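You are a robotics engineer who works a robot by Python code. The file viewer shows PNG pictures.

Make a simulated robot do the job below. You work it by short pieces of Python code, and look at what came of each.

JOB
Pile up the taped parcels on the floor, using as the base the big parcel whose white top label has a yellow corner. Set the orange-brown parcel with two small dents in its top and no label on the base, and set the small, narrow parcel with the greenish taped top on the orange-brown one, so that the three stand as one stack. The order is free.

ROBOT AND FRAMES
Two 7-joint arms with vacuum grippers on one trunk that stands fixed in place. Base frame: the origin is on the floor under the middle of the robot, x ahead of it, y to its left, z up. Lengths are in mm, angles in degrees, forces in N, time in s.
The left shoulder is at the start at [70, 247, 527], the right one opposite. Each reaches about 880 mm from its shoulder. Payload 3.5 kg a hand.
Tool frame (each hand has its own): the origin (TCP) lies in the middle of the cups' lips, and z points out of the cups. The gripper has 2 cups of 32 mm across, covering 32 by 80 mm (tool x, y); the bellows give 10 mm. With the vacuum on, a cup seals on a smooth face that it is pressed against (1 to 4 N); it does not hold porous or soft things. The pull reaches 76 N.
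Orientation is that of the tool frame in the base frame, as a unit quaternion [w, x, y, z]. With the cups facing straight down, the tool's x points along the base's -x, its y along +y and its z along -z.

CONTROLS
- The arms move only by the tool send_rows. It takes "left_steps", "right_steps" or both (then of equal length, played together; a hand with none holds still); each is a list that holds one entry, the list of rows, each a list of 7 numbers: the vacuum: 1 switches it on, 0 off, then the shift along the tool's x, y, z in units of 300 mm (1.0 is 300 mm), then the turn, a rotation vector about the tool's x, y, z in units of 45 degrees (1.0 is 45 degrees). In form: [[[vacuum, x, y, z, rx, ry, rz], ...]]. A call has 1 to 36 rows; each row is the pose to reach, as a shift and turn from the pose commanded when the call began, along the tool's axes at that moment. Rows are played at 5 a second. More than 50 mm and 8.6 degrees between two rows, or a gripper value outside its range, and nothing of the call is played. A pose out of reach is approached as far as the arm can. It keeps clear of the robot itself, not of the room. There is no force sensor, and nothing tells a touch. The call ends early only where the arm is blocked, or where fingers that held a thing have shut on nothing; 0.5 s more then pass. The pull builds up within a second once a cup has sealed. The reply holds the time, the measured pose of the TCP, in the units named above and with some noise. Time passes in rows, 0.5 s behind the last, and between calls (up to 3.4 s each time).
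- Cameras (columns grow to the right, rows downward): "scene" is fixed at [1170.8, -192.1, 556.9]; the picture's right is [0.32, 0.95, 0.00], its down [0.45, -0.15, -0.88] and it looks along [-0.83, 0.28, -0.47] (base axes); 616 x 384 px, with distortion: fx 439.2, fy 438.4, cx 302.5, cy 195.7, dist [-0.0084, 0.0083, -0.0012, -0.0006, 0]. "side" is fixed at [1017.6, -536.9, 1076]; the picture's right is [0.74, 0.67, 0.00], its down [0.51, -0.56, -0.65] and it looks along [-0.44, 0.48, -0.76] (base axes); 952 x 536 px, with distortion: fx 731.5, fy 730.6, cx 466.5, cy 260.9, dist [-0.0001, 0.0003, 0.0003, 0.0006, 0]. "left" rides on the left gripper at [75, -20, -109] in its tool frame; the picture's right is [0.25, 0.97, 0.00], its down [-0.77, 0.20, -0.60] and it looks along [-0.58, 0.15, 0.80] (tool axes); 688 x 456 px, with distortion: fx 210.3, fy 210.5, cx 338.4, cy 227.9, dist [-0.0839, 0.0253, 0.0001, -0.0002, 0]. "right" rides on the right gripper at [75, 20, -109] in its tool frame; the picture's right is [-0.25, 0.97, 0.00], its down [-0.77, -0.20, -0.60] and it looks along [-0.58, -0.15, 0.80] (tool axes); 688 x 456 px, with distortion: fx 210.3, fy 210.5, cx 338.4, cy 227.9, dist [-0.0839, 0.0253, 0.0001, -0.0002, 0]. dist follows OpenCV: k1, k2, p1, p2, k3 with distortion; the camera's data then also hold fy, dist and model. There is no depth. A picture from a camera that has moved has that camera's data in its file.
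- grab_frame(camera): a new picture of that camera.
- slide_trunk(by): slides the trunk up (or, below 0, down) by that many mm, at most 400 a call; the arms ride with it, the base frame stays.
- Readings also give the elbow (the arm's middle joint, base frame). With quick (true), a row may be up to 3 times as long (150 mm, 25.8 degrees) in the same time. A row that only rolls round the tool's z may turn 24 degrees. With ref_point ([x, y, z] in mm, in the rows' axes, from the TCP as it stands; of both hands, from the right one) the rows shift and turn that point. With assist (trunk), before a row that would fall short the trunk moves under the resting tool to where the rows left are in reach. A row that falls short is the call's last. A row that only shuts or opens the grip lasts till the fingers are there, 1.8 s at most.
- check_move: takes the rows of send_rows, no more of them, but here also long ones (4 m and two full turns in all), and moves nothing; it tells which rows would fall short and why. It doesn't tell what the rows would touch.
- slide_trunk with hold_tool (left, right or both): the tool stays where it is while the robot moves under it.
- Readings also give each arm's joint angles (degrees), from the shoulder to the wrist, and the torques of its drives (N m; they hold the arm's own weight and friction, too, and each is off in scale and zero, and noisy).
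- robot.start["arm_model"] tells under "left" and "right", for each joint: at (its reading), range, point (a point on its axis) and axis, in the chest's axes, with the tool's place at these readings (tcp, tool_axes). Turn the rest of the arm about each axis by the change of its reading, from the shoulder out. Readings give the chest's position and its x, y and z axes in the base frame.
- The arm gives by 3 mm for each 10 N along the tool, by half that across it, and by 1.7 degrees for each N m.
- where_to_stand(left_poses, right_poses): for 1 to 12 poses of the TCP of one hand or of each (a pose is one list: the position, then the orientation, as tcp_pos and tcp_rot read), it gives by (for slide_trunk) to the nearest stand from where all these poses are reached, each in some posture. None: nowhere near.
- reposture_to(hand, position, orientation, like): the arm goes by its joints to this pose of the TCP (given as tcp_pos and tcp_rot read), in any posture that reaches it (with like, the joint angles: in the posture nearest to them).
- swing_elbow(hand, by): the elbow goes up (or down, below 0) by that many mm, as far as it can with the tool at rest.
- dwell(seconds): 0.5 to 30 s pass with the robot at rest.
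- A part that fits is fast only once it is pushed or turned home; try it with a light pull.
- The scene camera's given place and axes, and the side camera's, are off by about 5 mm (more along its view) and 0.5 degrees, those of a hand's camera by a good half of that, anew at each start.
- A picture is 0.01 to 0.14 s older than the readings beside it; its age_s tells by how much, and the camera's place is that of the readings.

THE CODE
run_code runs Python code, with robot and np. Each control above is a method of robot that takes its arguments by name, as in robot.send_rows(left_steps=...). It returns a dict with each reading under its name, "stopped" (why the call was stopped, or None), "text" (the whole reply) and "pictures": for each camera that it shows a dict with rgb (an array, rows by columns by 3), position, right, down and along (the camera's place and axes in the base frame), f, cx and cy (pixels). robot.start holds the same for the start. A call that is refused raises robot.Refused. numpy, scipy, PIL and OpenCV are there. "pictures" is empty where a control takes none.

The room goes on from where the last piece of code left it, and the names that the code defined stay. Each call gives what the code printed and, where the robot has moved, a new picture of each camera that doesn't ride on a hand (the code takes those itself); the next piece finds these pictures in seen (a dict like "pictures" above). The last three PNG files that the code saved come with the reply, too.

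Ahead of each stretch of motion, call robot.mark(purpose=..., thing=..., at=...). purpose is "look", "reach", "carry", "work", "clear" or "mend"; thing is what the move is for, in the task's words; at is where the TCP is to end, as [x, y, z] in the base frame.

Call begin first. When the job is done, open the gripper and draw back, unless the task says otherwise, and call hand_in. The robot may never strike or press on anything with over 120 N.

Request:
begin()

```text
The code runs in /workdir/runs/start0.
time: 0.0
left_tcp_pos: [566.2, 289.4, 421.4]
left_tcp_rot: [0.001, 0.0, 1.0, 0.0]
left_joint angles: [146.3, 3.4, -3.1, 97.1, 1.6, -49.0, -5.7]
left_joint torques: [17.17, -1.85, 2.56, -1.84, -0.09, -0.17, 0.11]
left_elbow: [292.0, 270.4, 808.3]
right_tcp_pos: [585.9, -230.3, 336.4]
right_tcp_rot: [0.0, 0.0, 1.0, 0.001]
right_joint angles: [128.4, 17.0, 31.6, 91.3, 44.0, -35.5, -20.2]
right_joint torques: [17.66, -0.32, 7.39, -4.79, 0.08, -0.22, -0.21]
right_elbow: [358.9, -333.7, 721.7]
trunk travel left (down, up): [-23.0, 817.0]
chest position: [0.4, -0.6, 526.6]
chest axes: [[1.0, -0.0002, -0.0002], [0.0002, 1.0, 0.0], [0.0002, 0.0, 1.0]]
at 0 s; pictures: scene, side
```

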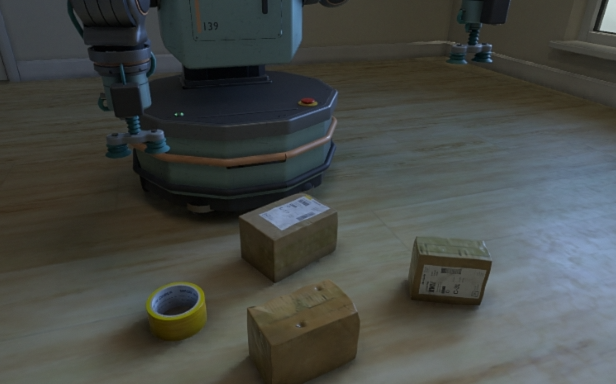

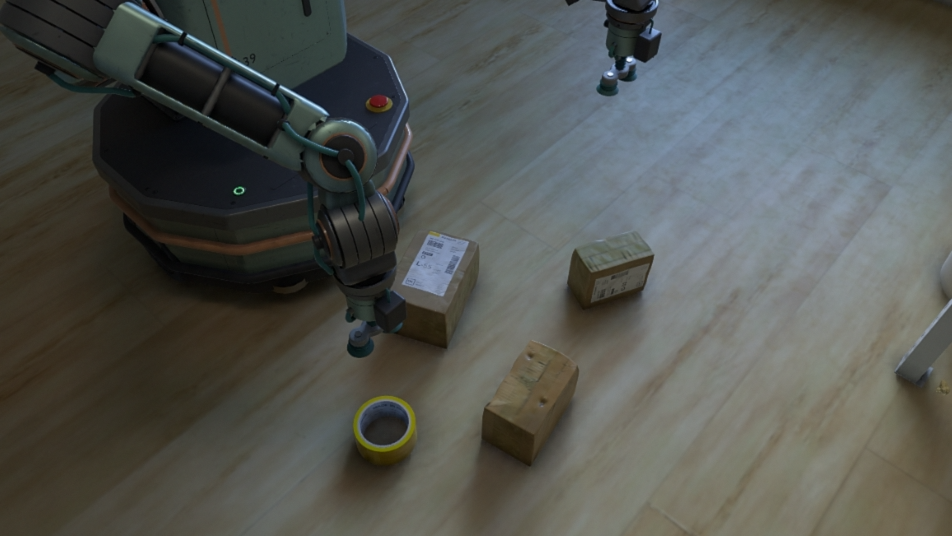

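```python
import numpy as np, cv2
from PIL import Image
print(robot.start.keys())
print(robot.start['arm_model'])
P={}
for c in ['scene','side','left','right']:
    r=robot.grab_frame(camera=c)
    P[c]=r['pictures'][c]
    print(c,{k:v for k,v in P[c].items() if k!='rgb'})
    Image.fromarray(P[c]['rgb']).save(f'{c}0.png')
def crop(p,x0,y0,x1,y1,s,name,gain=1.5):
    im=p['rgb'][y0:y1,x0:x1].astype(float)*gain
    im=cv2.resize(np.clip(im,0,255).astype(np.uint8),None,fx=s,fy=s,interpolation=cv2.INTER_CUBIC)
    Image.fromarray(im).save(name)
crop(P['side'],370,210,680,480,4,'a.png')
crop(P['scene'],220,180,510,384,4,'b.png',2)
```

```text
dict_keys(['stopped', 'text', 'time', 'left_tcp_pos', 'left_tcp_rot', 'left_joint angles', 'left_joint torques', 'left_elbow', 'right_tcp_pos', 'right_tcp_rot', 'right_joint angles', 'right_joint torques', 'right_elbow', 'trunk travel left (down, up)', 'chest position', 'chest axes', 'pictures', 'arm_model'])
{'left': {'at': [146.28, 3.35, -3.11, 97.1, 1.61, -49.04, -5.68], 'range': [[-66.0, 170.0], [-23.0, 147.0], [-147.0, 147.0], [2.0, 144.0], [-84.0, 84.0], [-115.0, 115.0], [-172.0, 172.0]], 'point': [[69.9, 174.2, 0.1], [69.9, 246.7, 0.1], [129.3, 253.0, 89.1], [293.6, 269.3, 279.4], [507.0, 283.2, 135.1], [565.3, 289.0, 84.2], [565.4, 289.0, 29.2]], 'axis': [[0.0, -1.0, 0.0], [-0.8318, 0.0, 0.555], [-0.5541, -0.0585, -0.8304], [-0.0776, 0.9968, -0.0185], [0.6522, 0.0648, 0.7552], [0.0988, -0.9951, 0.0], [-0.0002, 0.0, 1.0]], 'slides': [False, False, False, False, False, False, False], 'tcp': [565.4, 289.0, -105.8], 'tool_axes': [[-1.0, 0.0002, -0.0002], [0.0002, 1.0, 0.0], [0.0002, 0.0, -1.0]]}, 'right': {'at': [128.36, 17.03, 31.62, 91.27, 44.04, -35.48, -20.22], 'range': [[-66.0, 170.0], [-23.0, 147.0], [-147.0, 147.0], [2.0, 144.0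], [-84.0, 84.0], [-115.0, 115.0], [-172.0, 172.0]], 'point': [[69.9, -174.2, 0.1], [69.9, -246.7, 0.1], [150.2, -278.1, 63.7], [357.9, -335.7, 194.3], [543.5, -214.5, 62.5], [585.8, -230.1, -0.8], [585.8, -230.1, -55.8]], 'axis': [[0.0, -1.0, 0.0], [0.6207, 0.0, -0.784], [0.7497, -0.2928, 0.5935], [-0.1299, 0.8142, 0.5658], [-0.7639, 0.2816, -0.5806], [-0.346, -0.9382, 0.0002], [0.0001, -0.0002, -1.0]], 'slides': [False, False, False, False, False, False, False], 'tcp': [585.8, -230.1, -190.8], 'tool_axes': [[-1.0, 0.0004, -0.0001], [0.0004, 1.0, -0.0002], [0.0001, -0.0002, -1.0]]}}
scene {'position': array([1170.8, -192.1,  556.9]), 'right': array([0.3225, 0.9466, 0.    ]), 'down': array([ 0.4458, -0.1519, -0.8822]), 'along': array([-0.835 ,  0.2845, -0.471 ]), 'f': 439.2, 'cx': 302.5, 'cy': 195.7, 'fy': 438.4, 'dist': array([-0.0084,  0.0083, -0.0012, -0.0006,  0.    ]), 'model': 'radial', 'age_s': 0.102}
side {'position': array([1017.6, -536.9, 1076. ]), 'right': array([0.7403, 0.6723, 0.    ]), 'down': array([ 0.5108, -0.5624, -0.6502]), 'along': array([-0.4371,  0.4813, -0.7598]), 'f': 731.5, 'cx': 466.5, 'cy': 260.9, 'fy': 730.6, 'dist': array([-0.0001,  0.0003,  0.0003,  0.0006,  0.    ]), 'model': 'radial', 'age_s': 0.078}
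left {'position': array([491.6, 271. , 531.9]), 'right': array([-2.517e-01,  9.678e-01, -6.000e-04]), 'down': array([0.7705, 0.2008, 0.6051]), 'along': array([ 0.5857,  0.1519, -0.7962]), 'f': 210.3, 'cx': 338.4, 'cy': 227.9, 'fy': 210.5, 'dist': array([-0.0839,  0.0253,  0.0001, -0.0002,  0.    ]), 'model': 'radial', 'age_s': 0.032}
right {'position': array([ 510.5, -210.2,  446.7]), 'right': array([ 0.2552,  0.9669, -0.0021]), 'down': array([ 0.7703, -0.202 ,  0.6049]), 'along': array([ 0.5845, -0.156 , -0.7963]), 'f': 210.3, 'cx': 338.4, 'cy': 227.9, 'fy': 210.5, 'dist': array([-0.0839,  0.0253,  0.0001, -0.0002,  0.    ]), 'model': 'radial', 'age_s': 0.033}
at 0 s; pictures: right0.png, a.png, b.png
```

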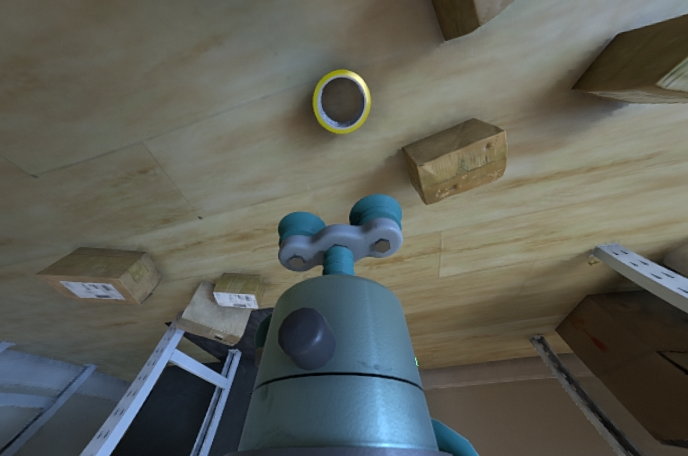

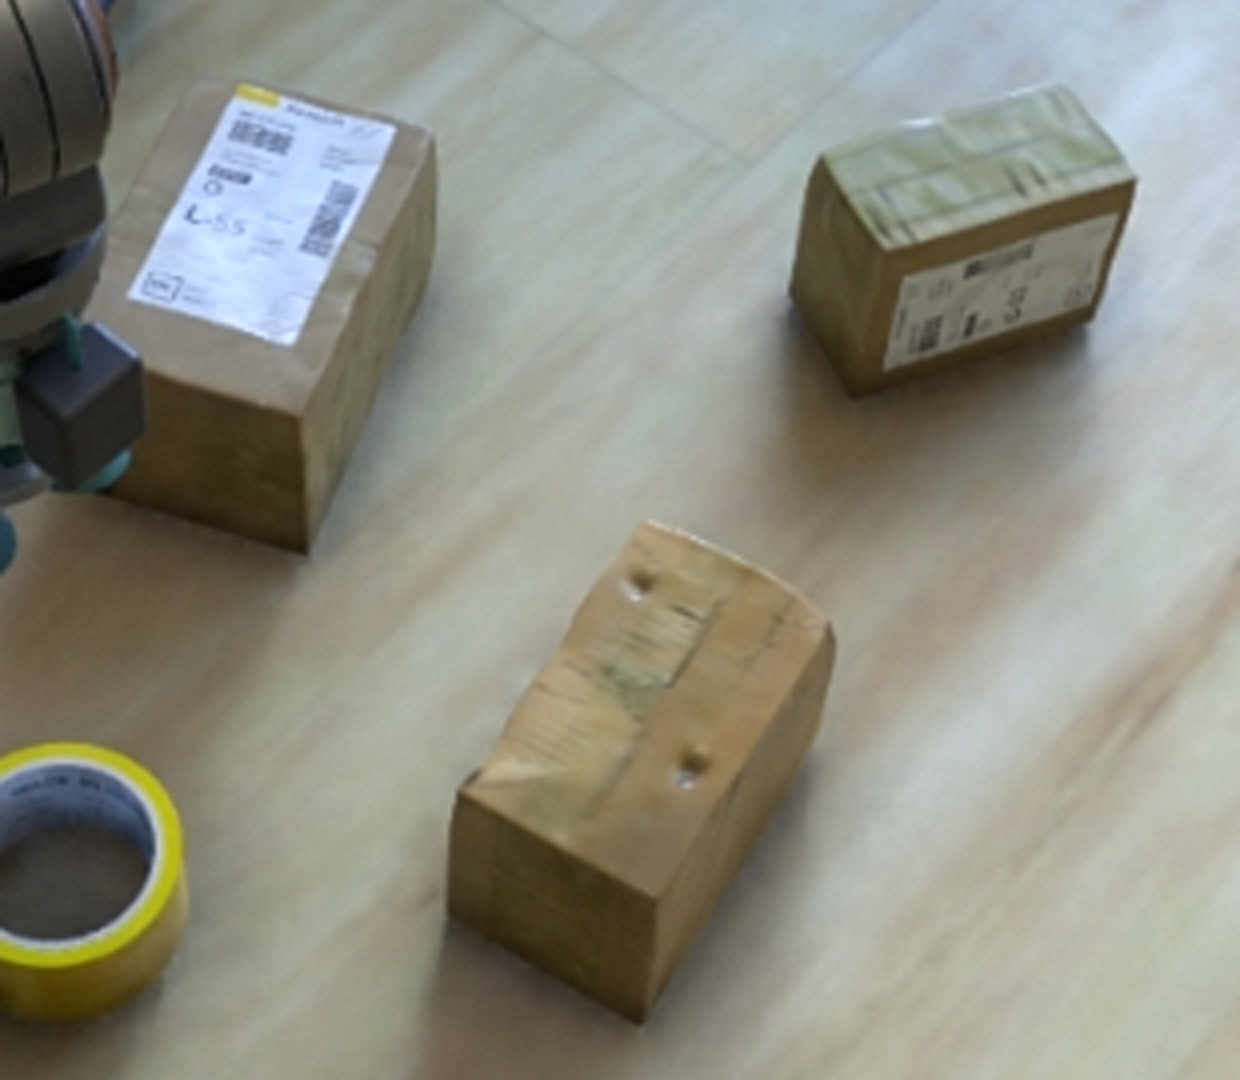

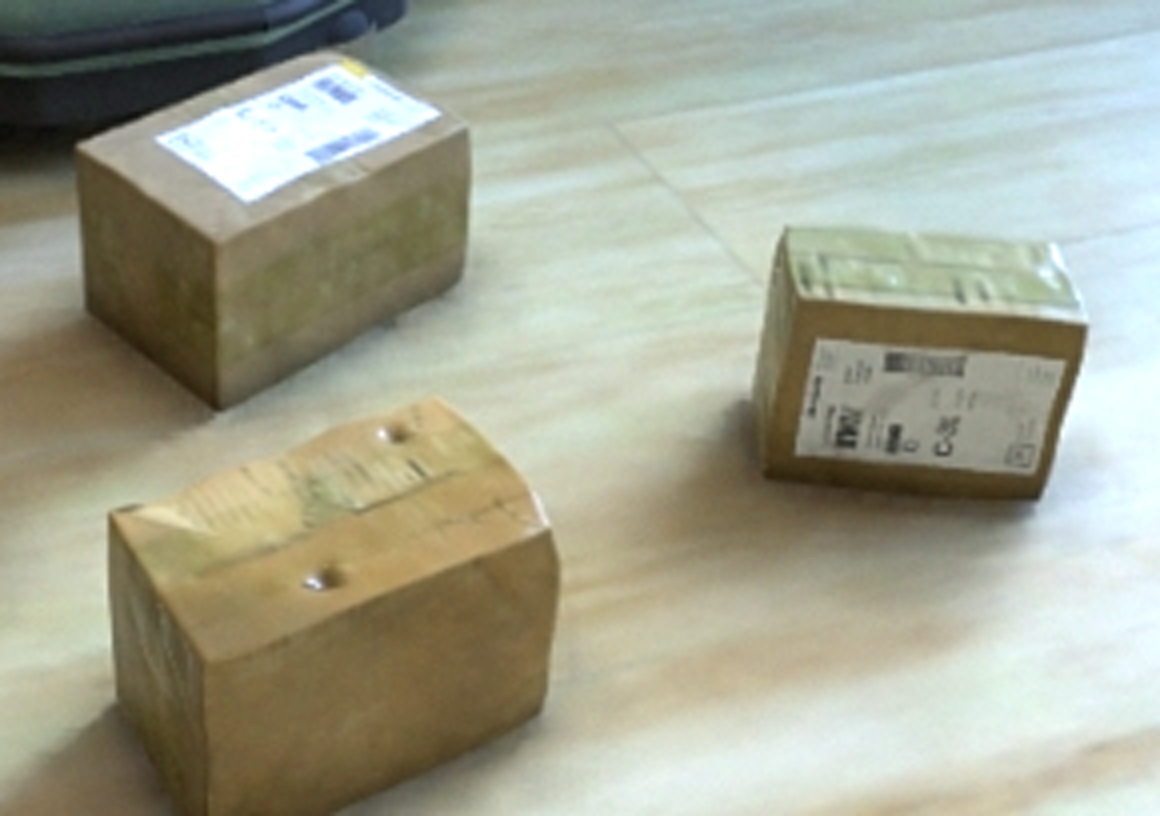

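View /workdir/runs/start0/left0.png

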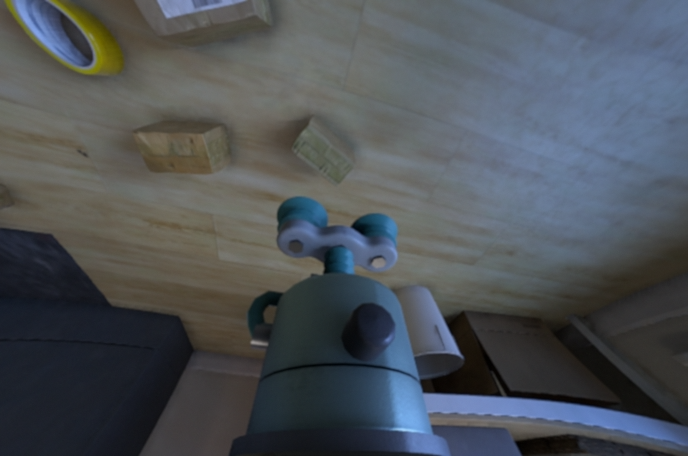

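```python
def Kd(p): return np.array([[p['f'],0,p['cx']],[0,p['fy'],p['cy']],[0,0,1.]]),np.array(p['dist'],float)
def Rm(p): return np.array([p['right'],p['down'],p['along']],float)
def ray(p,uv):
    K,d=Kd(p)
    x=cv2.undistortPointsIter(np.array([[uv]],float),K,d,None,None,(3,100,1e-9))[0,0]
    v=Rm(p).T@np.array([x[0],x[1],1]); return np.array(p['position'],float),v/np.linalg.norm(v)
def proj(p,X):
    K,d=Kd(p); X=np.atleast_2d(np.array(X,float))
    Y=(X-p['position'])@Rm(p).T
    return cv2.projectPoints(Y,np.zeros(3),np.zeros(3),K,d)[0][:,0]
def onz(p,uv,z=0):
    o,v=ray(p,uv); return o+v*(z-o[2])/v[2]
def tri(obs):
    A=np.zeros((3,3));b=np.zeros(3);rs=[ray(p,uv) for p,uv in obs]
    for o,v in rs:
        M=np.eye(3)-np.outer(v,v);A+=M;b+=M@o
    X=np.linalg.solve(A,b)
    return X,[round(float(np.linalg.norm(np.cross(X-o,v))),1) for o,v in rs]
sd=lambda x,y:(370+(x+.5)/4-.5,210+(y+.5)/4-.5)
sc=lambda x,y:(220+(x+.5)/4-.5,180+(y+.5)/4-.5)
np.set_printoptions(precision=1,suppress=True)
pts={'B top near':((303,415),(218,245)),'B top right':((437,135),(470,125)),'B top far':((200,82),(330,50)),'B bot near':((308,553),(220,408)),
'B lab1':((128,297),(155,139)),'B lab2':((293,344),(247,203)),'B lab3':((397,126),(442,114)),'B lab4':((238,86),(350,60)),
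'O top near':((657,897),(207,662)),'O top left':((460,792),(110,513)),'O top far':((645,520),(437,397)),'O top right':((832,622),(550,528)),'O bot left':((449,915),(118,700)),
'O dent1':((638,583),(395,433)),'O dent2':((692,768),(325,578)),
'S top near':((885,250),(798,297)),'S top left':((822,155),(785,228)),'S top far':((1062,85),(1055,243)),'S top right':((1137,178),(1088,323)),'S bot near':((855,397),(765,476)),'S bot right':((1092,322),(1040,499))}
for k,(a,b) in pts.items():
    print(k,*tri([(P['side'],sd(*a)),(P['scene'],sc(*b))]), (onz(P['side'],sd(*a)),onz(P['scene'],sc(*b))) if 'bot' in k else '')
crop(P['right'],380,90,540,220,7,'a.png',1.6)
crop(P['left'],110,90,380,200,5,'b.png',1.8)
```

```text
B top near [502.9 -21.8  92.8] [1.1, 1.1] 
B top right [441.7 131.6  95.7] [1.4, 1.4] 
B top far [337.3  87.5  93.8] [4.2, 4.2] 
B bot near [506.7 -25.3  -1.2] [1.8, 1.8] (array([508.1, -27.8,   0. ]), array([506.7, -23.8,   0. ]))
B lab1 [406.8 -28.7  97.9] [1.6, 1.6] 
B lab2 [475.6   0.8  95.3] [0.7, 0.7] 
B lab3 [424.4 123.4  94.9] [0.8, 0.8] 
B lab4 [353.4  95.   95.1] [2.8, 2.8] 
O top near [750.6 -95.   95.5] [1.8, 1.8] 
O top left [ 668.3 -110.6   95.3] [2.2, 2.2] 
O top far [642.1  32.7  94.1] [1.6, 1.6] 
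O top right [727.2  44.3  94.1] [1.4, 1.4] 
O bot left [ 666.3 -112.5   -5.2] [1.7, 1.7] (array([ 668.8, -116.2,    0. ]), array([ 669.7, -111.8,    0. ]))
O dent1 [659.2   7.4  95. ] [2.1, 2.1] 
O dent2 [727.3 -44.8  96.7] [1.8, 1.8] 
S top near [631.5 210.6  96.7] [0.7, 0.7] 
S top left [576.7 238.6  93.6] [0.2, 0.2] 
S top far [633.7 346.   96.9] [1.8, 1.8] 
S top right [690.1 319.1  97.4] [0.7, 0.7] 
S bot near [633.5 206.3  -4. ] [0.5, 0.5] (array([635. , 202.9,   0. ]), array([637.1, 204.1,   0. ]))
S bot right [690.2 316.4  -2.5] [1.2, 1.2] (array([691. , 312.9,   0. ]), array([692. , 315.7,   0. ]))
at 0 s; pictures: a.png, b.png
```

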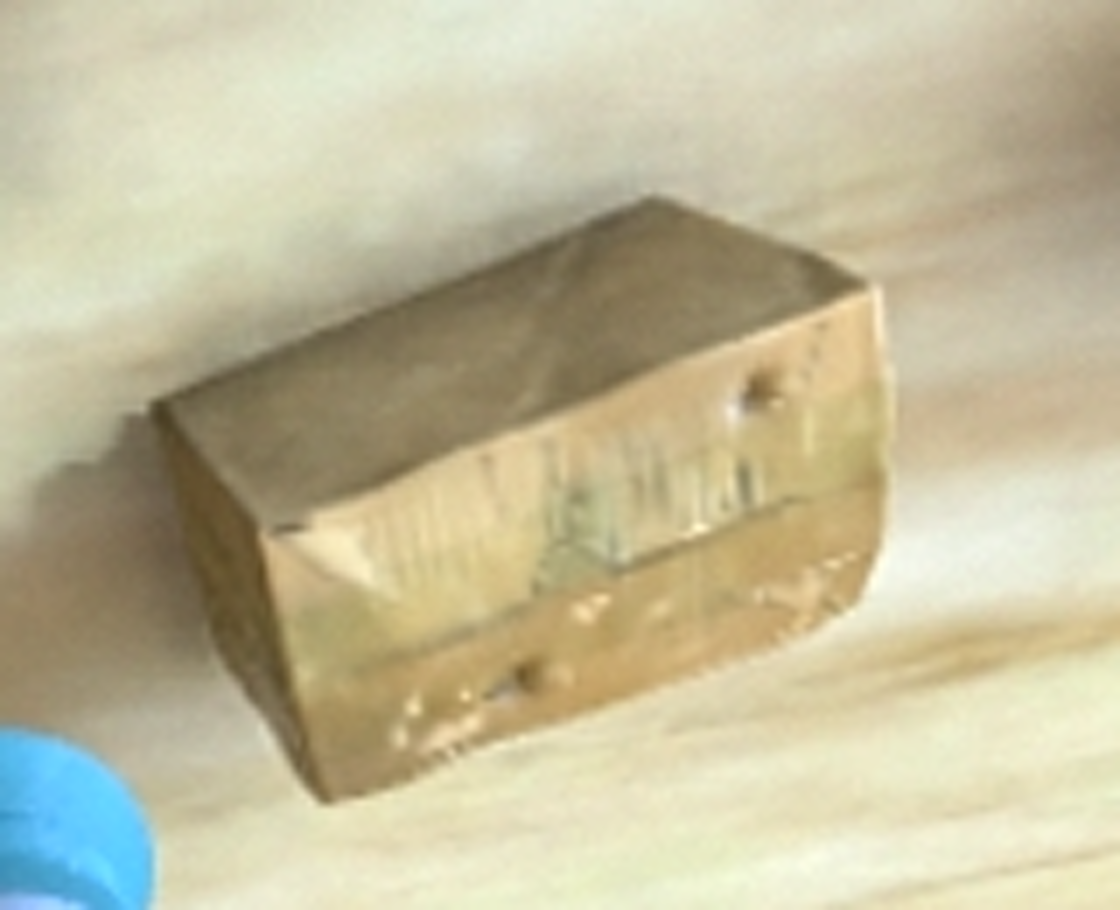

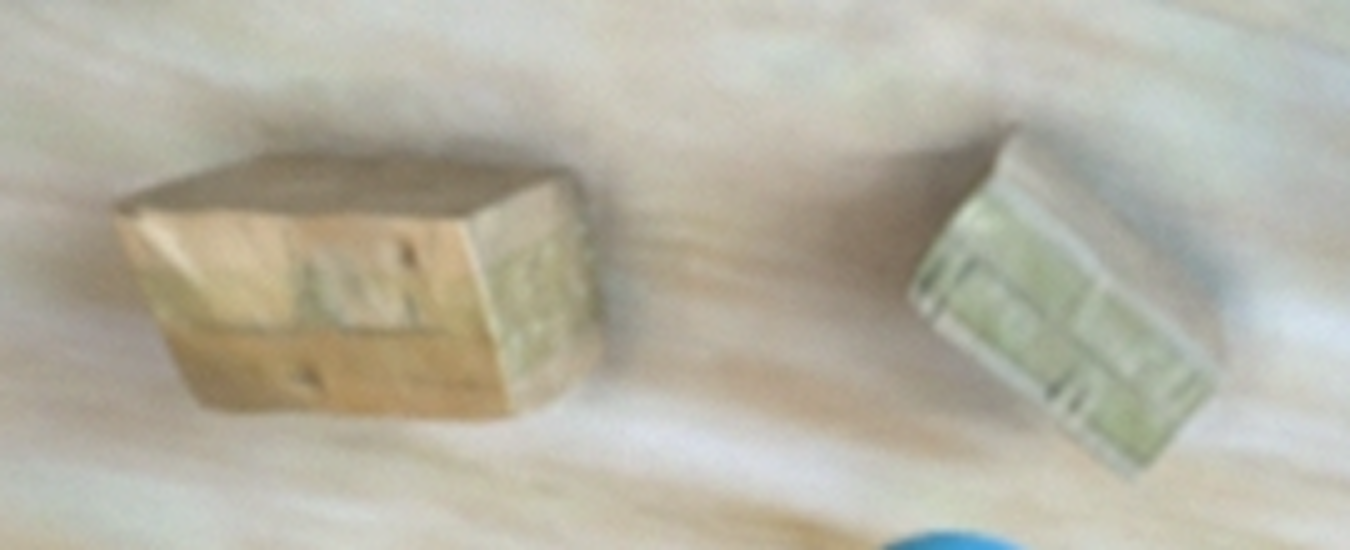

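```python
rt=lambda x,y:(380+(x+.5)/7-.5,90+(y+.5)/7-.5)
lf=lambda x,y:(110+(x+.5)/5-.5,90+(y+.5)/5-.5)
ex={'O top near':((327,803),(203,407)),'O top left':((265,532),(117,214)),'O top far':((878,287),(466,220)),'O top right':((862,603),(512,412)),'O dent1':((757,392),(405,254)),'O dent2':((520,678),(308,377)),'O bot left':((152,405),None),
'S top near':(None,(910,298)),'S top left':(None,(995,182)),'S top far':(None,(1222,378)),'S top right':(None,(1137,477))}
for k,(r_,l_) in ex.items():
    a,b=pts[k]
    obs=[(P['side'],sd(*a)),(P['scene'],sc(*b))]
    if r_: obs.append((P['right'],rt(*r_)))
    if l_: obs.append((P['left'],lf(*l_)))
    print(k,*tri(obs),[onz(p,uv,0 if 'bot' in k else 98) for p,uv in obs])
print(onz(P['scene'],sc(78,145),95),onz(P['scene'],sc(87,310),0),onz(P['scene'],sc(463,280),0))
print(onz(P['right'],(100,275),50))
crop(P['right'],20,230,280,350,5,'a.png',1.6)
crop(P['left'],110,0,300,60,6,'b.png',1.6)
crop(P['right'],410,0,688,120,4,'c.png',1.6)
```

```text
O top near [755.1 -96.8 100.6] [3.2, 2.5, 3.0, 4.9] [array([752.1, -98. ,  98. ]), array([751.5, -93.8,  98. ]), array([754.1, -98.5,  98. ]), array([761.8, -98.2,  98. ])]
O top left [ 673.3 -111.2   99.4] [4.2, 2.3, 3.2, 6.8] [array([ 670.3, -114. ,   98. ]), array([ 669.5, -109.1,   98. ]), array([ 670.6, -112.2,   98. ]), array([ 680.5, -110.5,   98. ])]
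O top far [646.2  31.   98.2] [3.2, 1.3, 1.6, 3.7] [array([644.1,  28.6,  98. ]), array([645.5,  32.5,  98. ]), array([644.6,  30.5,  98. ]), array([650. ,  31.6,  98. ])]
O top right [729.1  43.   96.9] [2.0, 1.3, 1.3, 2.0] [array([728.7,  40.3,  98. ]), array([730.1,  43.8,  98. ]), array([727. ,  41.9,  98. ]), array([730.9,  43.3,  98. ])]
O dent1 [664.2   5.3 100.2] [4.0, 1.9, 1.8, 4.5] [array([661. ,   3.3,  98. ]), array([661. ,   8.3,  98. ]), array([663.2,   5.8,  98. ]), array([669.7,   4.9,  98. ])]
O dent2 [729.9 -45.8  99.2] [2.4, 2.0, 2.9, 4.3] [array([728.4, -47.4,  98. ]), array([727.3, -43.4,  98. ]), array([727.5, -47. ,  98. ]), array([735.3, -46.5,  98. ])]
O bot left [ 667.8 -113.9   -2.8] [1.1, 2.6, 1.5] [array([ 668.8, -116.2,    0. ]), array([ 669.7, -111.8,    0. ]), array([ 667.1, -116.1,    0. ])]
S top near [635.7 208.7 100.8] [3.2, 0.6, 3.6] [array([632.1, 208.8,  98. ]), array([632.6, 210.4,  98. ]), array([639.6, 210.5,  98. ])]
S top left [583.4 234.5 100. ] [3.9, 1.2, 4.0] [array([578.7, 234.8,  98. ]), array([582.2, 234.8,  98. ]), array([587.2, 236.4,  98. ])]
S top far [637.5 342.1 101.5] [3.1, 1.3, 1.9] [array([634. , 342.7,  98. ]), array([634.2, 347.3,  98. ]), array([640.5, 343.8,  98. ])]
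S top right [691.8 318.4  99.3] [2.0, 0.4, 2.3] [array([690.2, 317.7,  98. ]), array([690.5, 319.4,  98. ]), array([694.3, 320.2,  98. ])]
[393.5 -64.9  95. ] [405.4 -69.    0. ] [444.4 131.4   0. ]
[  791.2 -1055.     50. ]
at 0 s; pictures: a.png, b.png, c.png
```

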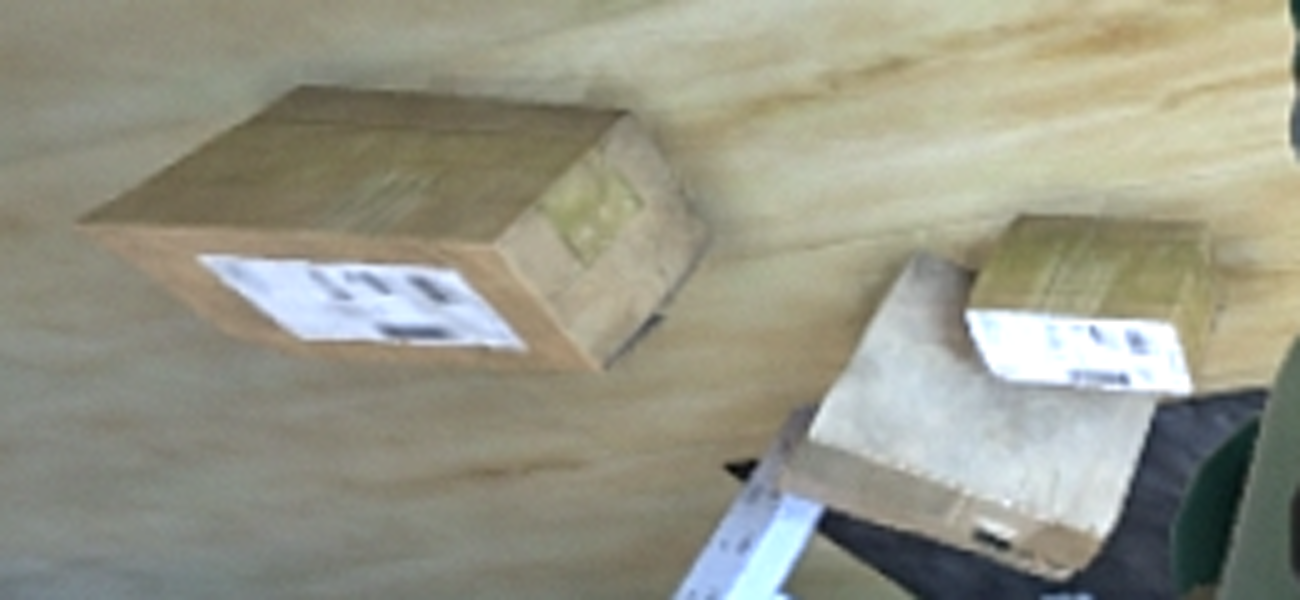

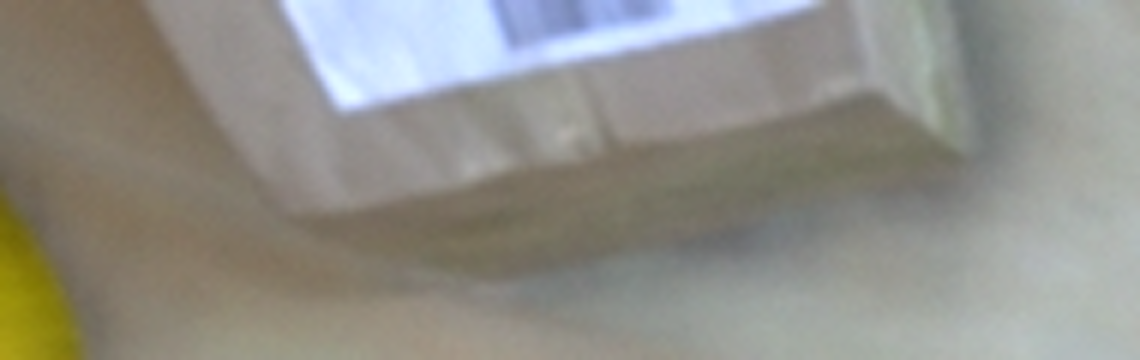

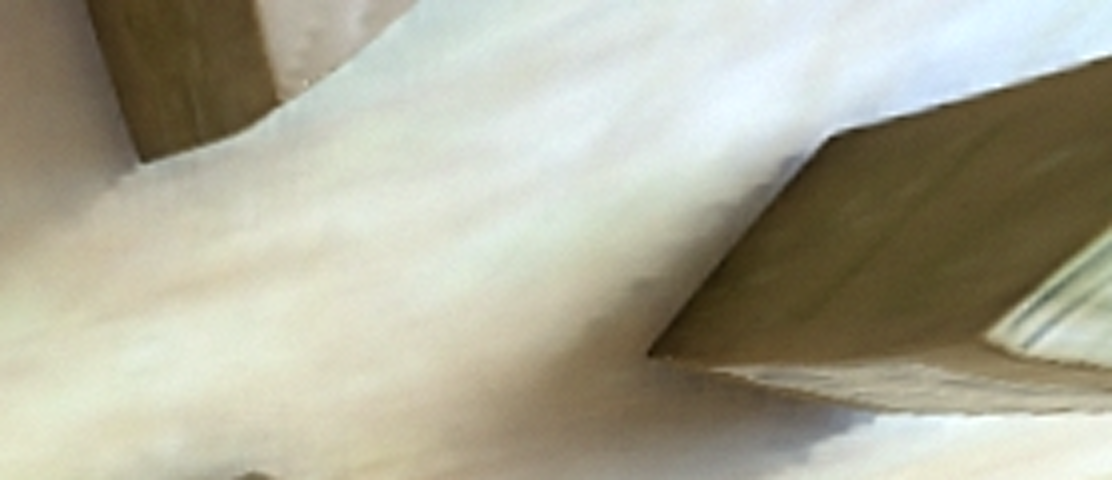

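```python
from scipy.spatial.transform import Rotation as Ro, Slerp
def q2R(q): return Ro.from_quat([q[1],q[2],q[3],q[0]])
def R2q(R): q=R.as_quat(); return [q[3],q[0],q[1],q[2]]
DOWN=q2R([0,0,1,0])
def Ry(yaw): return Ro.from_euler('z',yaw,degrees=True)*DOWN
def pose(p,yaw): return [float(x) for x in list(p)+R2q(Ry(yaw))]
O=np.array([699.5,-33.5]);B=np.array([422,32.]);S=np.array([635.5,277])
print(robot.where_to_stand(right_poses=[pose([*O,93],10),pose([*O,150],10),pose([*B,230],21.5),pose([*B,190],21.5)]))
print(robot.where_to_stand(left_poses=[pose([*S,93],-27),pose([*S,150],-27),pose([*B,330],21.5),pose([*B,290],21.5)]))
cmd={'left':(np.array(robot.start['left_tcp_pos']),q2R(robot.start['left_tcp_rot'])),'right':(np.array(robot.start['right_tcp_pos']),q2R(robot.start['right_tcp_rot']))}
def mkrows(hand,poses,vac):
    p0,R0=cmd[hand]; rows=[]
    if np.isscalar(vac): vac=[vac]*len(poses)
    for (p,R),v in zip(poses,vac):
        d=R0.inv().apply(np.array(p,float)-p0)/300
        r=np.degrees((R0.inv()*R).as_rotvec())/45
        rows.append([int(v),*map(float,d),*map(float,r)])
    return [rows]
print(robot.check_move(right_steps=mkrows('right',[([*O,170],Ry(10)),([*O,130],Ry(10)),([*O,93],Ry(10)),([650,-20,220],Ry(10)),([*B,230],Ry(21.5)),([*B,190],Ry(21.5))],0))['text'])
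print(robot.check_move(left_steps=mkrows('left',[([*S,170],Ry(-27)),([*S,93],Ry(-27)),([*S,300],Ry(-27)),([*B,330],Ry(21.5)),([*B,290],Ry(21.5))],0))['text'])
```

```text
{'stopped': None, 'text': 'by: None', 'by': None, 'pictures': {}}
{'stopped': None, 'text': 'by: 0.0', 'by': 0.0, 'pictures': {}}
right hand would fall short: row 2, 3 (row 2: the arm is stretched; short by 8.0 mm and 0.0 degrees; another posture of the arm reaches the last pose; with assist the robot looks for a place from which the rows are in reach)
every row is in reach
at 0 s; pictures: scene, side
```

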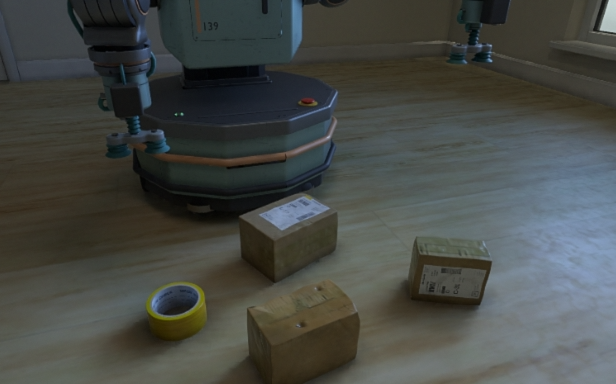

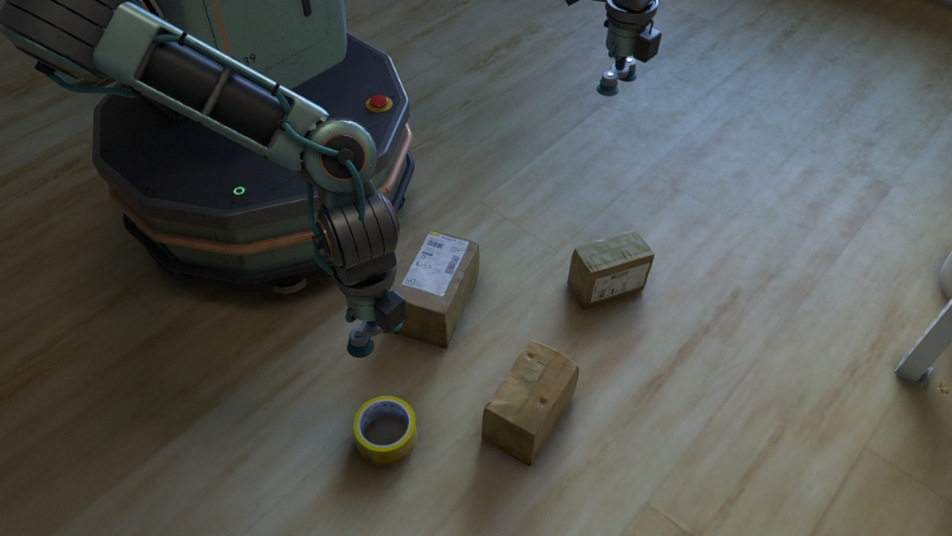

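```python
AM=robot.start['arm_model']
def fk(hand,q,chest=np.array([0.4,-0.6,526.6])):
    m=AM[hand];R=Ro.identity();t=np.zeros(3);js=[]
    for i in range(7):
        p=np.array(m['point'][i]);a=np.array(m['axis'][i]);a=a/np.linalg.norm(a)
        js.append(R.apply(p)+t+chest)
        Ri=Ro.from_rotvec(a*np.radians(q[i]-m['at'][i]))
        t=t+R.apply(p-Ri.apply(p));R=R*Ri
    return R.apply(m['tcp'])+t+chest,R*Ro.from_matrix(np.array(m['tool_axes']).T),js
for e in [2,5,10,15,20,25,30,40]:
    q=list(AM['right']['at']);q[3]=e
    _,_,js=fk('right',q);print(e,np.linalg.norm(js[5]-js[1]))
for p in [[*O,93],[690,-40,93],[685,-50,93],[680,-45,93],[690,-60,93]]:
    print(p,robot.check_move(right_steps=mkrows('right',[([p[0],p[1],190],Ry(10)),(p,Ry(10))],0))['text'], robot.where_to_stand(right_poses=[pose(p,10)])['text'])
```

```text
2 672.2662709237001
5 673.3572334311085
10 674.1609843283511
15 673.695431947606
20 671.9614915755001
25 668.9625728900108
30 664.7045757471213
40 652.4473505048987
[np.float64(699.5), np.float64(-33.5), 93] right hand would fall short: row 2 (row 2: the arm is stretched; short by 47.0 mm and 0.0 degrees; no clear posture reaches the last pose from here; it does with the tool turned by [5.0, -30.0, 0.0] degrees about the base axes; with assist the robot looks for a place from which the rows are in reach) by: None
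[690, -40, 93] right hand would fall short: row 2 (row 2: the arm is stretched; short by 8.0 mm and 0.0 degrees; no clear posture reaches the last pose from here; it does with the tool turned by [25.0, -17.0, 0.0] degrees about the base axes; with assist the robot looks for a place from which the rows are in reach) by: None
[685, -50, 93] every row is in reach by: None
[680, -45, 93] every row is in reach by: None
[690, -60, 93] every row is in reach by: None
at 0 s; pictures: scene, side
```

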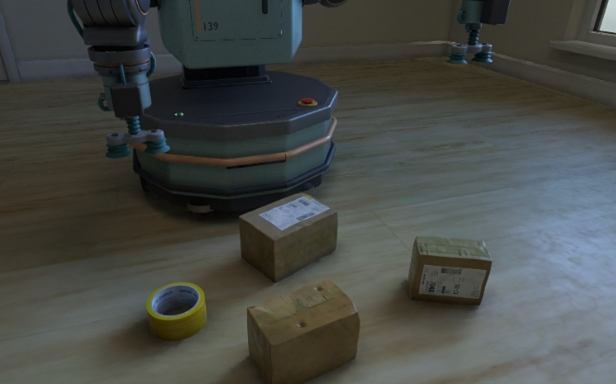

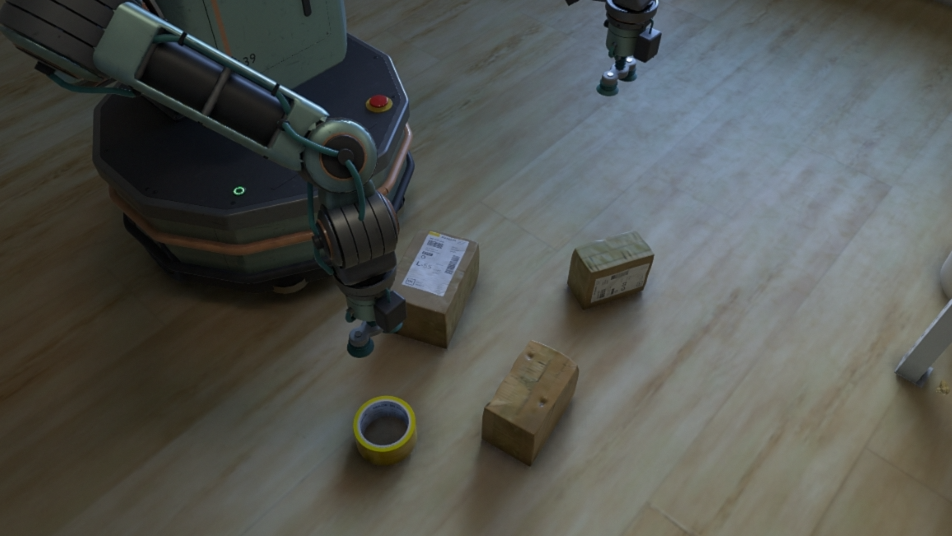

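```python
from scipy.optimize import least_squares
def ik(hand,p,R,dz=0,q0=None):
    m=AM[hand];rg=np.array(m['range']);q0=np.array(q0 if q0 is not None else m['at'])
    ch=np.array([0.4,-0.6,526.6+dz])
    def f(q):
        pp,RR,_=fk(hand,q,ch)
        return np.r_[pp-p,300*(RR*R.inv()).as_rotvec(),0.002*(q[3]-90),0.002*q[4]]
    s=least_squares(f,q0,bounds=(rg[:,0],rg[:,1]))
    return s.x,round(np.linalg.norm(s.fun[:3]),1),round(np.degrees(np.linalg.norm(s.fun[3:6])/300),1)
uO=np.array([-np.sin(np.radians(10)),np.cos(np.radians(10))]);vO=np.array([uO[1],-uO[0]])
def Rl(yaw,lean): return Ro.from_euler('z',yaw,degrees=True)*Ro.from_euler('y',-lean,degrees=True)*DOWN
print(Rl(0,5).apply([0,0,1])*100)
for du,dv,lean in [(0,0,0),(0,0,5),(-10,-8,0),(-10,-8,3),(-10,-8,5),(-15,-12,0),(-15,-12,3),(-20,-15,0)]:
    p=np.r_[O+du*uO+dv*vO,92]
    print(du,dv,lean,p)
    for dz in (0,-23): print('   ',dz,*ik('right',p,Rl(10,lean),dz))
    print('   ',robot.check_move(right_steps=mkrows('right',[([p[0],p[1],190],Rl(10,lean)),(p,Rl(10,lean))],0))['text'][:120], robot.where_to_stand(right_poses=[[float(x) for x in list(p)+R2q(Rl(10,lean))]])['text'])
```

```text
[  8.7   0.  -99.6]
0 0 0 [699.5 -33.5  92. ]
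    0 [ 73.8 -18.1  -5.1  10.3   0.  -63.1   8.8] 10.7 1.2
    -23 [ 75.7 -18.2  -4.5  10.3   0.  -65.6   8.8] 5.0 0.6
    right hand would fall short: row 2 (row 2: the arm is stretched; short by 46.0 mm and 0.0 degrees; no clear posture reac by: None
0 0 5 [699.5 -33.5  92. ]
    0 [ 75.9 -18.6  -5.4  15.3   0.  -56.4   9.3] 0.0 0.0
    -23 [ 84.4 -19.1  -2.7  28.2   0.  -51.5   9.3] 0.0 0.0
    every row is in reach by: None
-10 -8 0 [693.4 -44.7  92. ]
    0 [ 73.7 -17.3  -5.   10.3   0.  -63.7   8. ] 4.2 0.5
    -23 [ 80.1 -17.8  -3.   19.2   0.  -61.4   8. ] 0.0 0.0
    right hand would fall short: row 2 (row 2: the arm is stretched; short by 13.0 mm and 0.0 degrees; no clear posture reac by: None
-10 -8 3 [693.4 -44.7  92. ]
    0 [ 79.2 -17.9  -3.8  21.8   0.  -55.    8.3] 0.0 0.0
    -23 [ 85.8 -18.2  -1.7  31.    0.  -52.    8.3] 0.0 0.0
    every row is in reach by: None
-10 -8 5 [693.4 -44.7  92. ]
    0 [ 82.7 -18.3  -3.   29.2   0.  -48.9   8.5] 0.0 0.0
    -23 [ 88.1 -18.4  -1.3  36.    0.  -47.2   8.5] 0.0 0.0
    every row is in reach by: None
-15 -12 0 [690.3 -50.4  92. ]
    0 [ 73.6 -16.9  -4.9  10.3   0.  -63.9   7.6] 1.0 0.1
    -23 [ 83.4 -17.5  -2.   26.    0.  -57.8   7.6] 0.0 0.0
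    every row is in reach by: None
-15 -12 3 [690.3 -50.4  92. ]
    0 [ 82.  -17.7  -2.9  27.5   0.  -51.9   7.9] 0.0 0.0
    -23 [ 87.5 -17.8  -1.2  34.7   0.  -50.    7.9] 0.0 0.0
    every row is in reach by: None
-20 -15 0 [688.2 -55.8  92. ]
    0 [ 78.  -16.9  -3.5  19.2   0.  -59.3   7.2] 0.0 0.0
    -23 [ 85.2 -17.2  -1.4  29.7   0.  -55.7   7.2] 0.0 0.0
    every row is in reach by: None
at 0 s; pictures: scene, side
```

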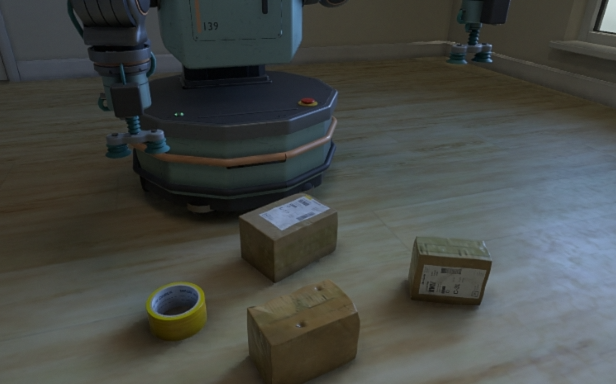

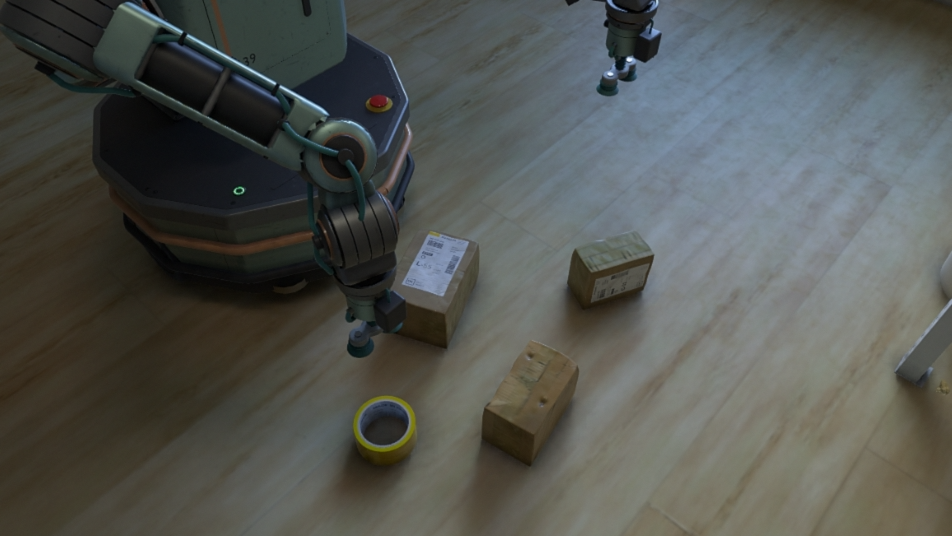

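```python
from math import comb
def bez(ctrl,R0,R1,n,rot_span=(0,1),ease=0.8):
    ctrl=np.array(ctrl,float);k=len(ctrl)-1;t=np.linspace(0,1,400)
    C=sum(comb(k,i)*((1-t)**(k-i)*t**i)[:,None]*ctrl[i] for i in range(k+1))
    L=np.r_[0,np.cumsum(np.linalg.norm(np.diff(C,axis=0),axis=1))]
    sl=Slerp([0,1],Ro.concatenate([R0,R1]));out=[]
    for i in range(1,n+1):
        a=i/n;s=(1-ease)*a+ease*(3*a*a-2*a**3)
        p=np.array([np.interp(s*L[-1],L,C[:,j]) for j in range(3)])
        r=np.clip((s-rot_span[0])/(rot_span[1]-rot_span[0]),0,1)
        out.append((p,sl(r)))
    return out
def stats(hand,poses):
    ps=[cmd[hand]]+poses
    return len(poses),max(np.linalg.norm(np.array(a[0])-b[0]) for a,b in zip(ps,ps[1:])),max(np.degrees((a[1].inv()*b[1]).magnitude()) for a,b in zip(ps,ps[1:]))
def go(hand,poses,vac,**kw):
    r=robot.send_rows(**{hand+'_steps':mkrows(hand,poses,vac)},**kw)
    cmd[hand]=(np.array(poses[-1][0],float),poses[-1][1])
    print(r['text']);print('cmd',cmd[hand][0], 'rot err',np.degrees((q2R(r[hand+'_tcp_rot'])*cmd[hand][1].inv()).as_rotvec()))
    return r
G=O-10*uO-8*vO; RG=Rl(10,3)
p0,R0=cmd['right']
path=bez([p0,[650,-110,300],[*G,230],[*G,128]],R0,RG,11,(0,.8))
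print(stats('right',path))
for z in (92,85,75,65,55):
    print(z,robot.check_move(right_steps=mkrows('right',path+[([*G,110],RG),([*G,100],RG),([*G,z],RG)],0))['text'][:150])
```

```text
(11, np.float64(41.050035811302116), np.float64(1.6565055083076807))
92 every row is in reach
85 every row is in reach
75 every row is in reach
65 right hand would fall short: row 14 (row 14: the arm is stretched; short by 12.0 mm and 0.0 degrees; no clear posture reaches the last pose from here;
55 right hand would fall short: row 14 (row 14: the arm is stretched; short by 21.0 mm and 0.0 degrees; no clear posture reaches the last pose from here;
at 0 s; pictures: scene, side
```

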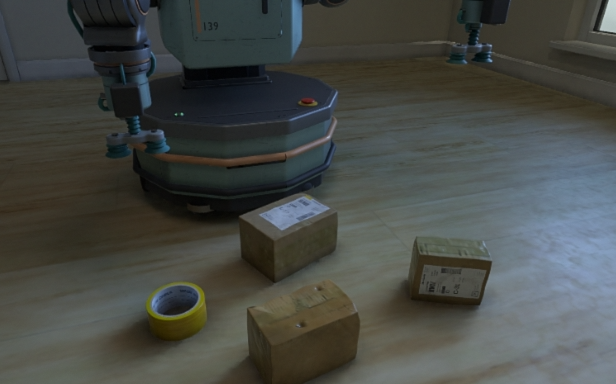

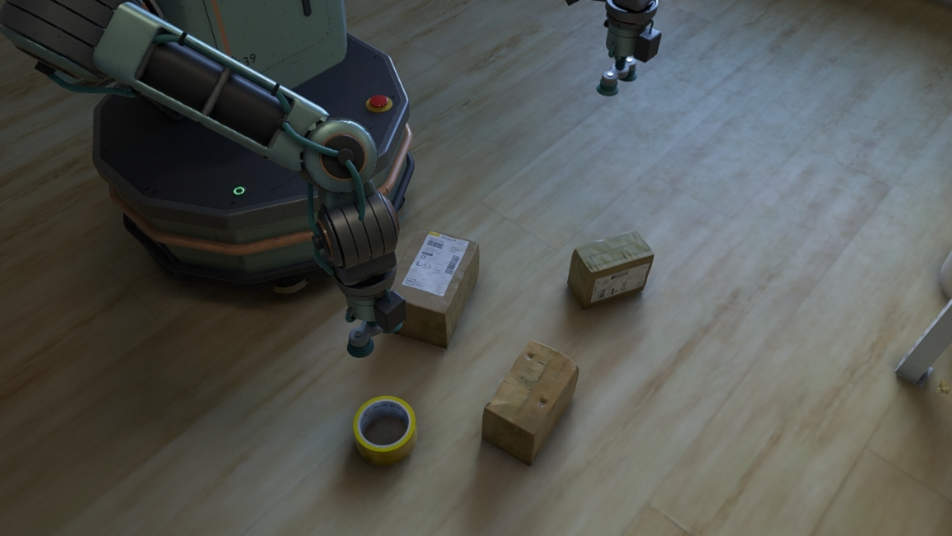

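```python
cmd['right']=(np.array([586,-230.4,336.2]),DOWN);cmd['left']=(np.array([566,289.,421.2]),DOWN)
p0,R0=cmd['right']
path=bez([p0,[650,-110,300],[*G,230],[*G,128]],R0,RG,11,(0,.8))
robot.mark(purpose='reach',thing='orange-brown parcel with two small dents',at=[float(G[0]),float(G[1]),94])
r=go('right',path,0)
P1={c:robot.grab_frame(camera=c)['pictures'][c] for c in ['right','scene','side','left']}
crop(P1['right'],170,60,520,330,3.5,'a.png',1.4)
crop(P1['scene'],220,180,510,384,4,'b.png',2)
crop(P1['side'],370,210,680,480,4,'c.png')
```

```text
time: 2.7
left_tcp_pos: [566.3, 289.5, 421.3]
left_tcp_rot: [0.001, 0.0, 1.0, 0.0]
left_joint angles: [146.2, 3.3, -3.1, 97.1, 1.6, -49.0, -5.7]
left_joint torques: [16.44, -1.88, 2.71, -2.0, -0.02, -0.24, 0.12]
left_elbow: [292.0, 270.4, 808.3]
right_tcp_pos: [693.0, -43.8, 130.3]
right_tcp_rot: [0.025, -0.086, 0.996, 0.001]
right_joint angles: [84.9, -17.4, 16.3, 26.4, 30.0, -51.5, -19.3]
right_joint torques: [20.68, 0.67, 2.94, -6.54, -0.01, -0.16, -0.28]
right_elbow: [404.4, -129.5, 464.8]
right joints allow a turn about the tool's z of: [200.0, -220.0]
trunk travel left (down, up): [-23.0, 817.0]
chest position: [0.4, -0.6, 526.7]
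chest axes: [[1.0, 0.0, -0.0002], [0.0, 1.0, -0.0001], [0.0002, 0.0001, 1.0]]
cmd [693.4 -44.7 128. ] rot err [-0.2  0.1 -0.1]
at 3 s; pictures: scene, side, a.png, b.png, c.png
```

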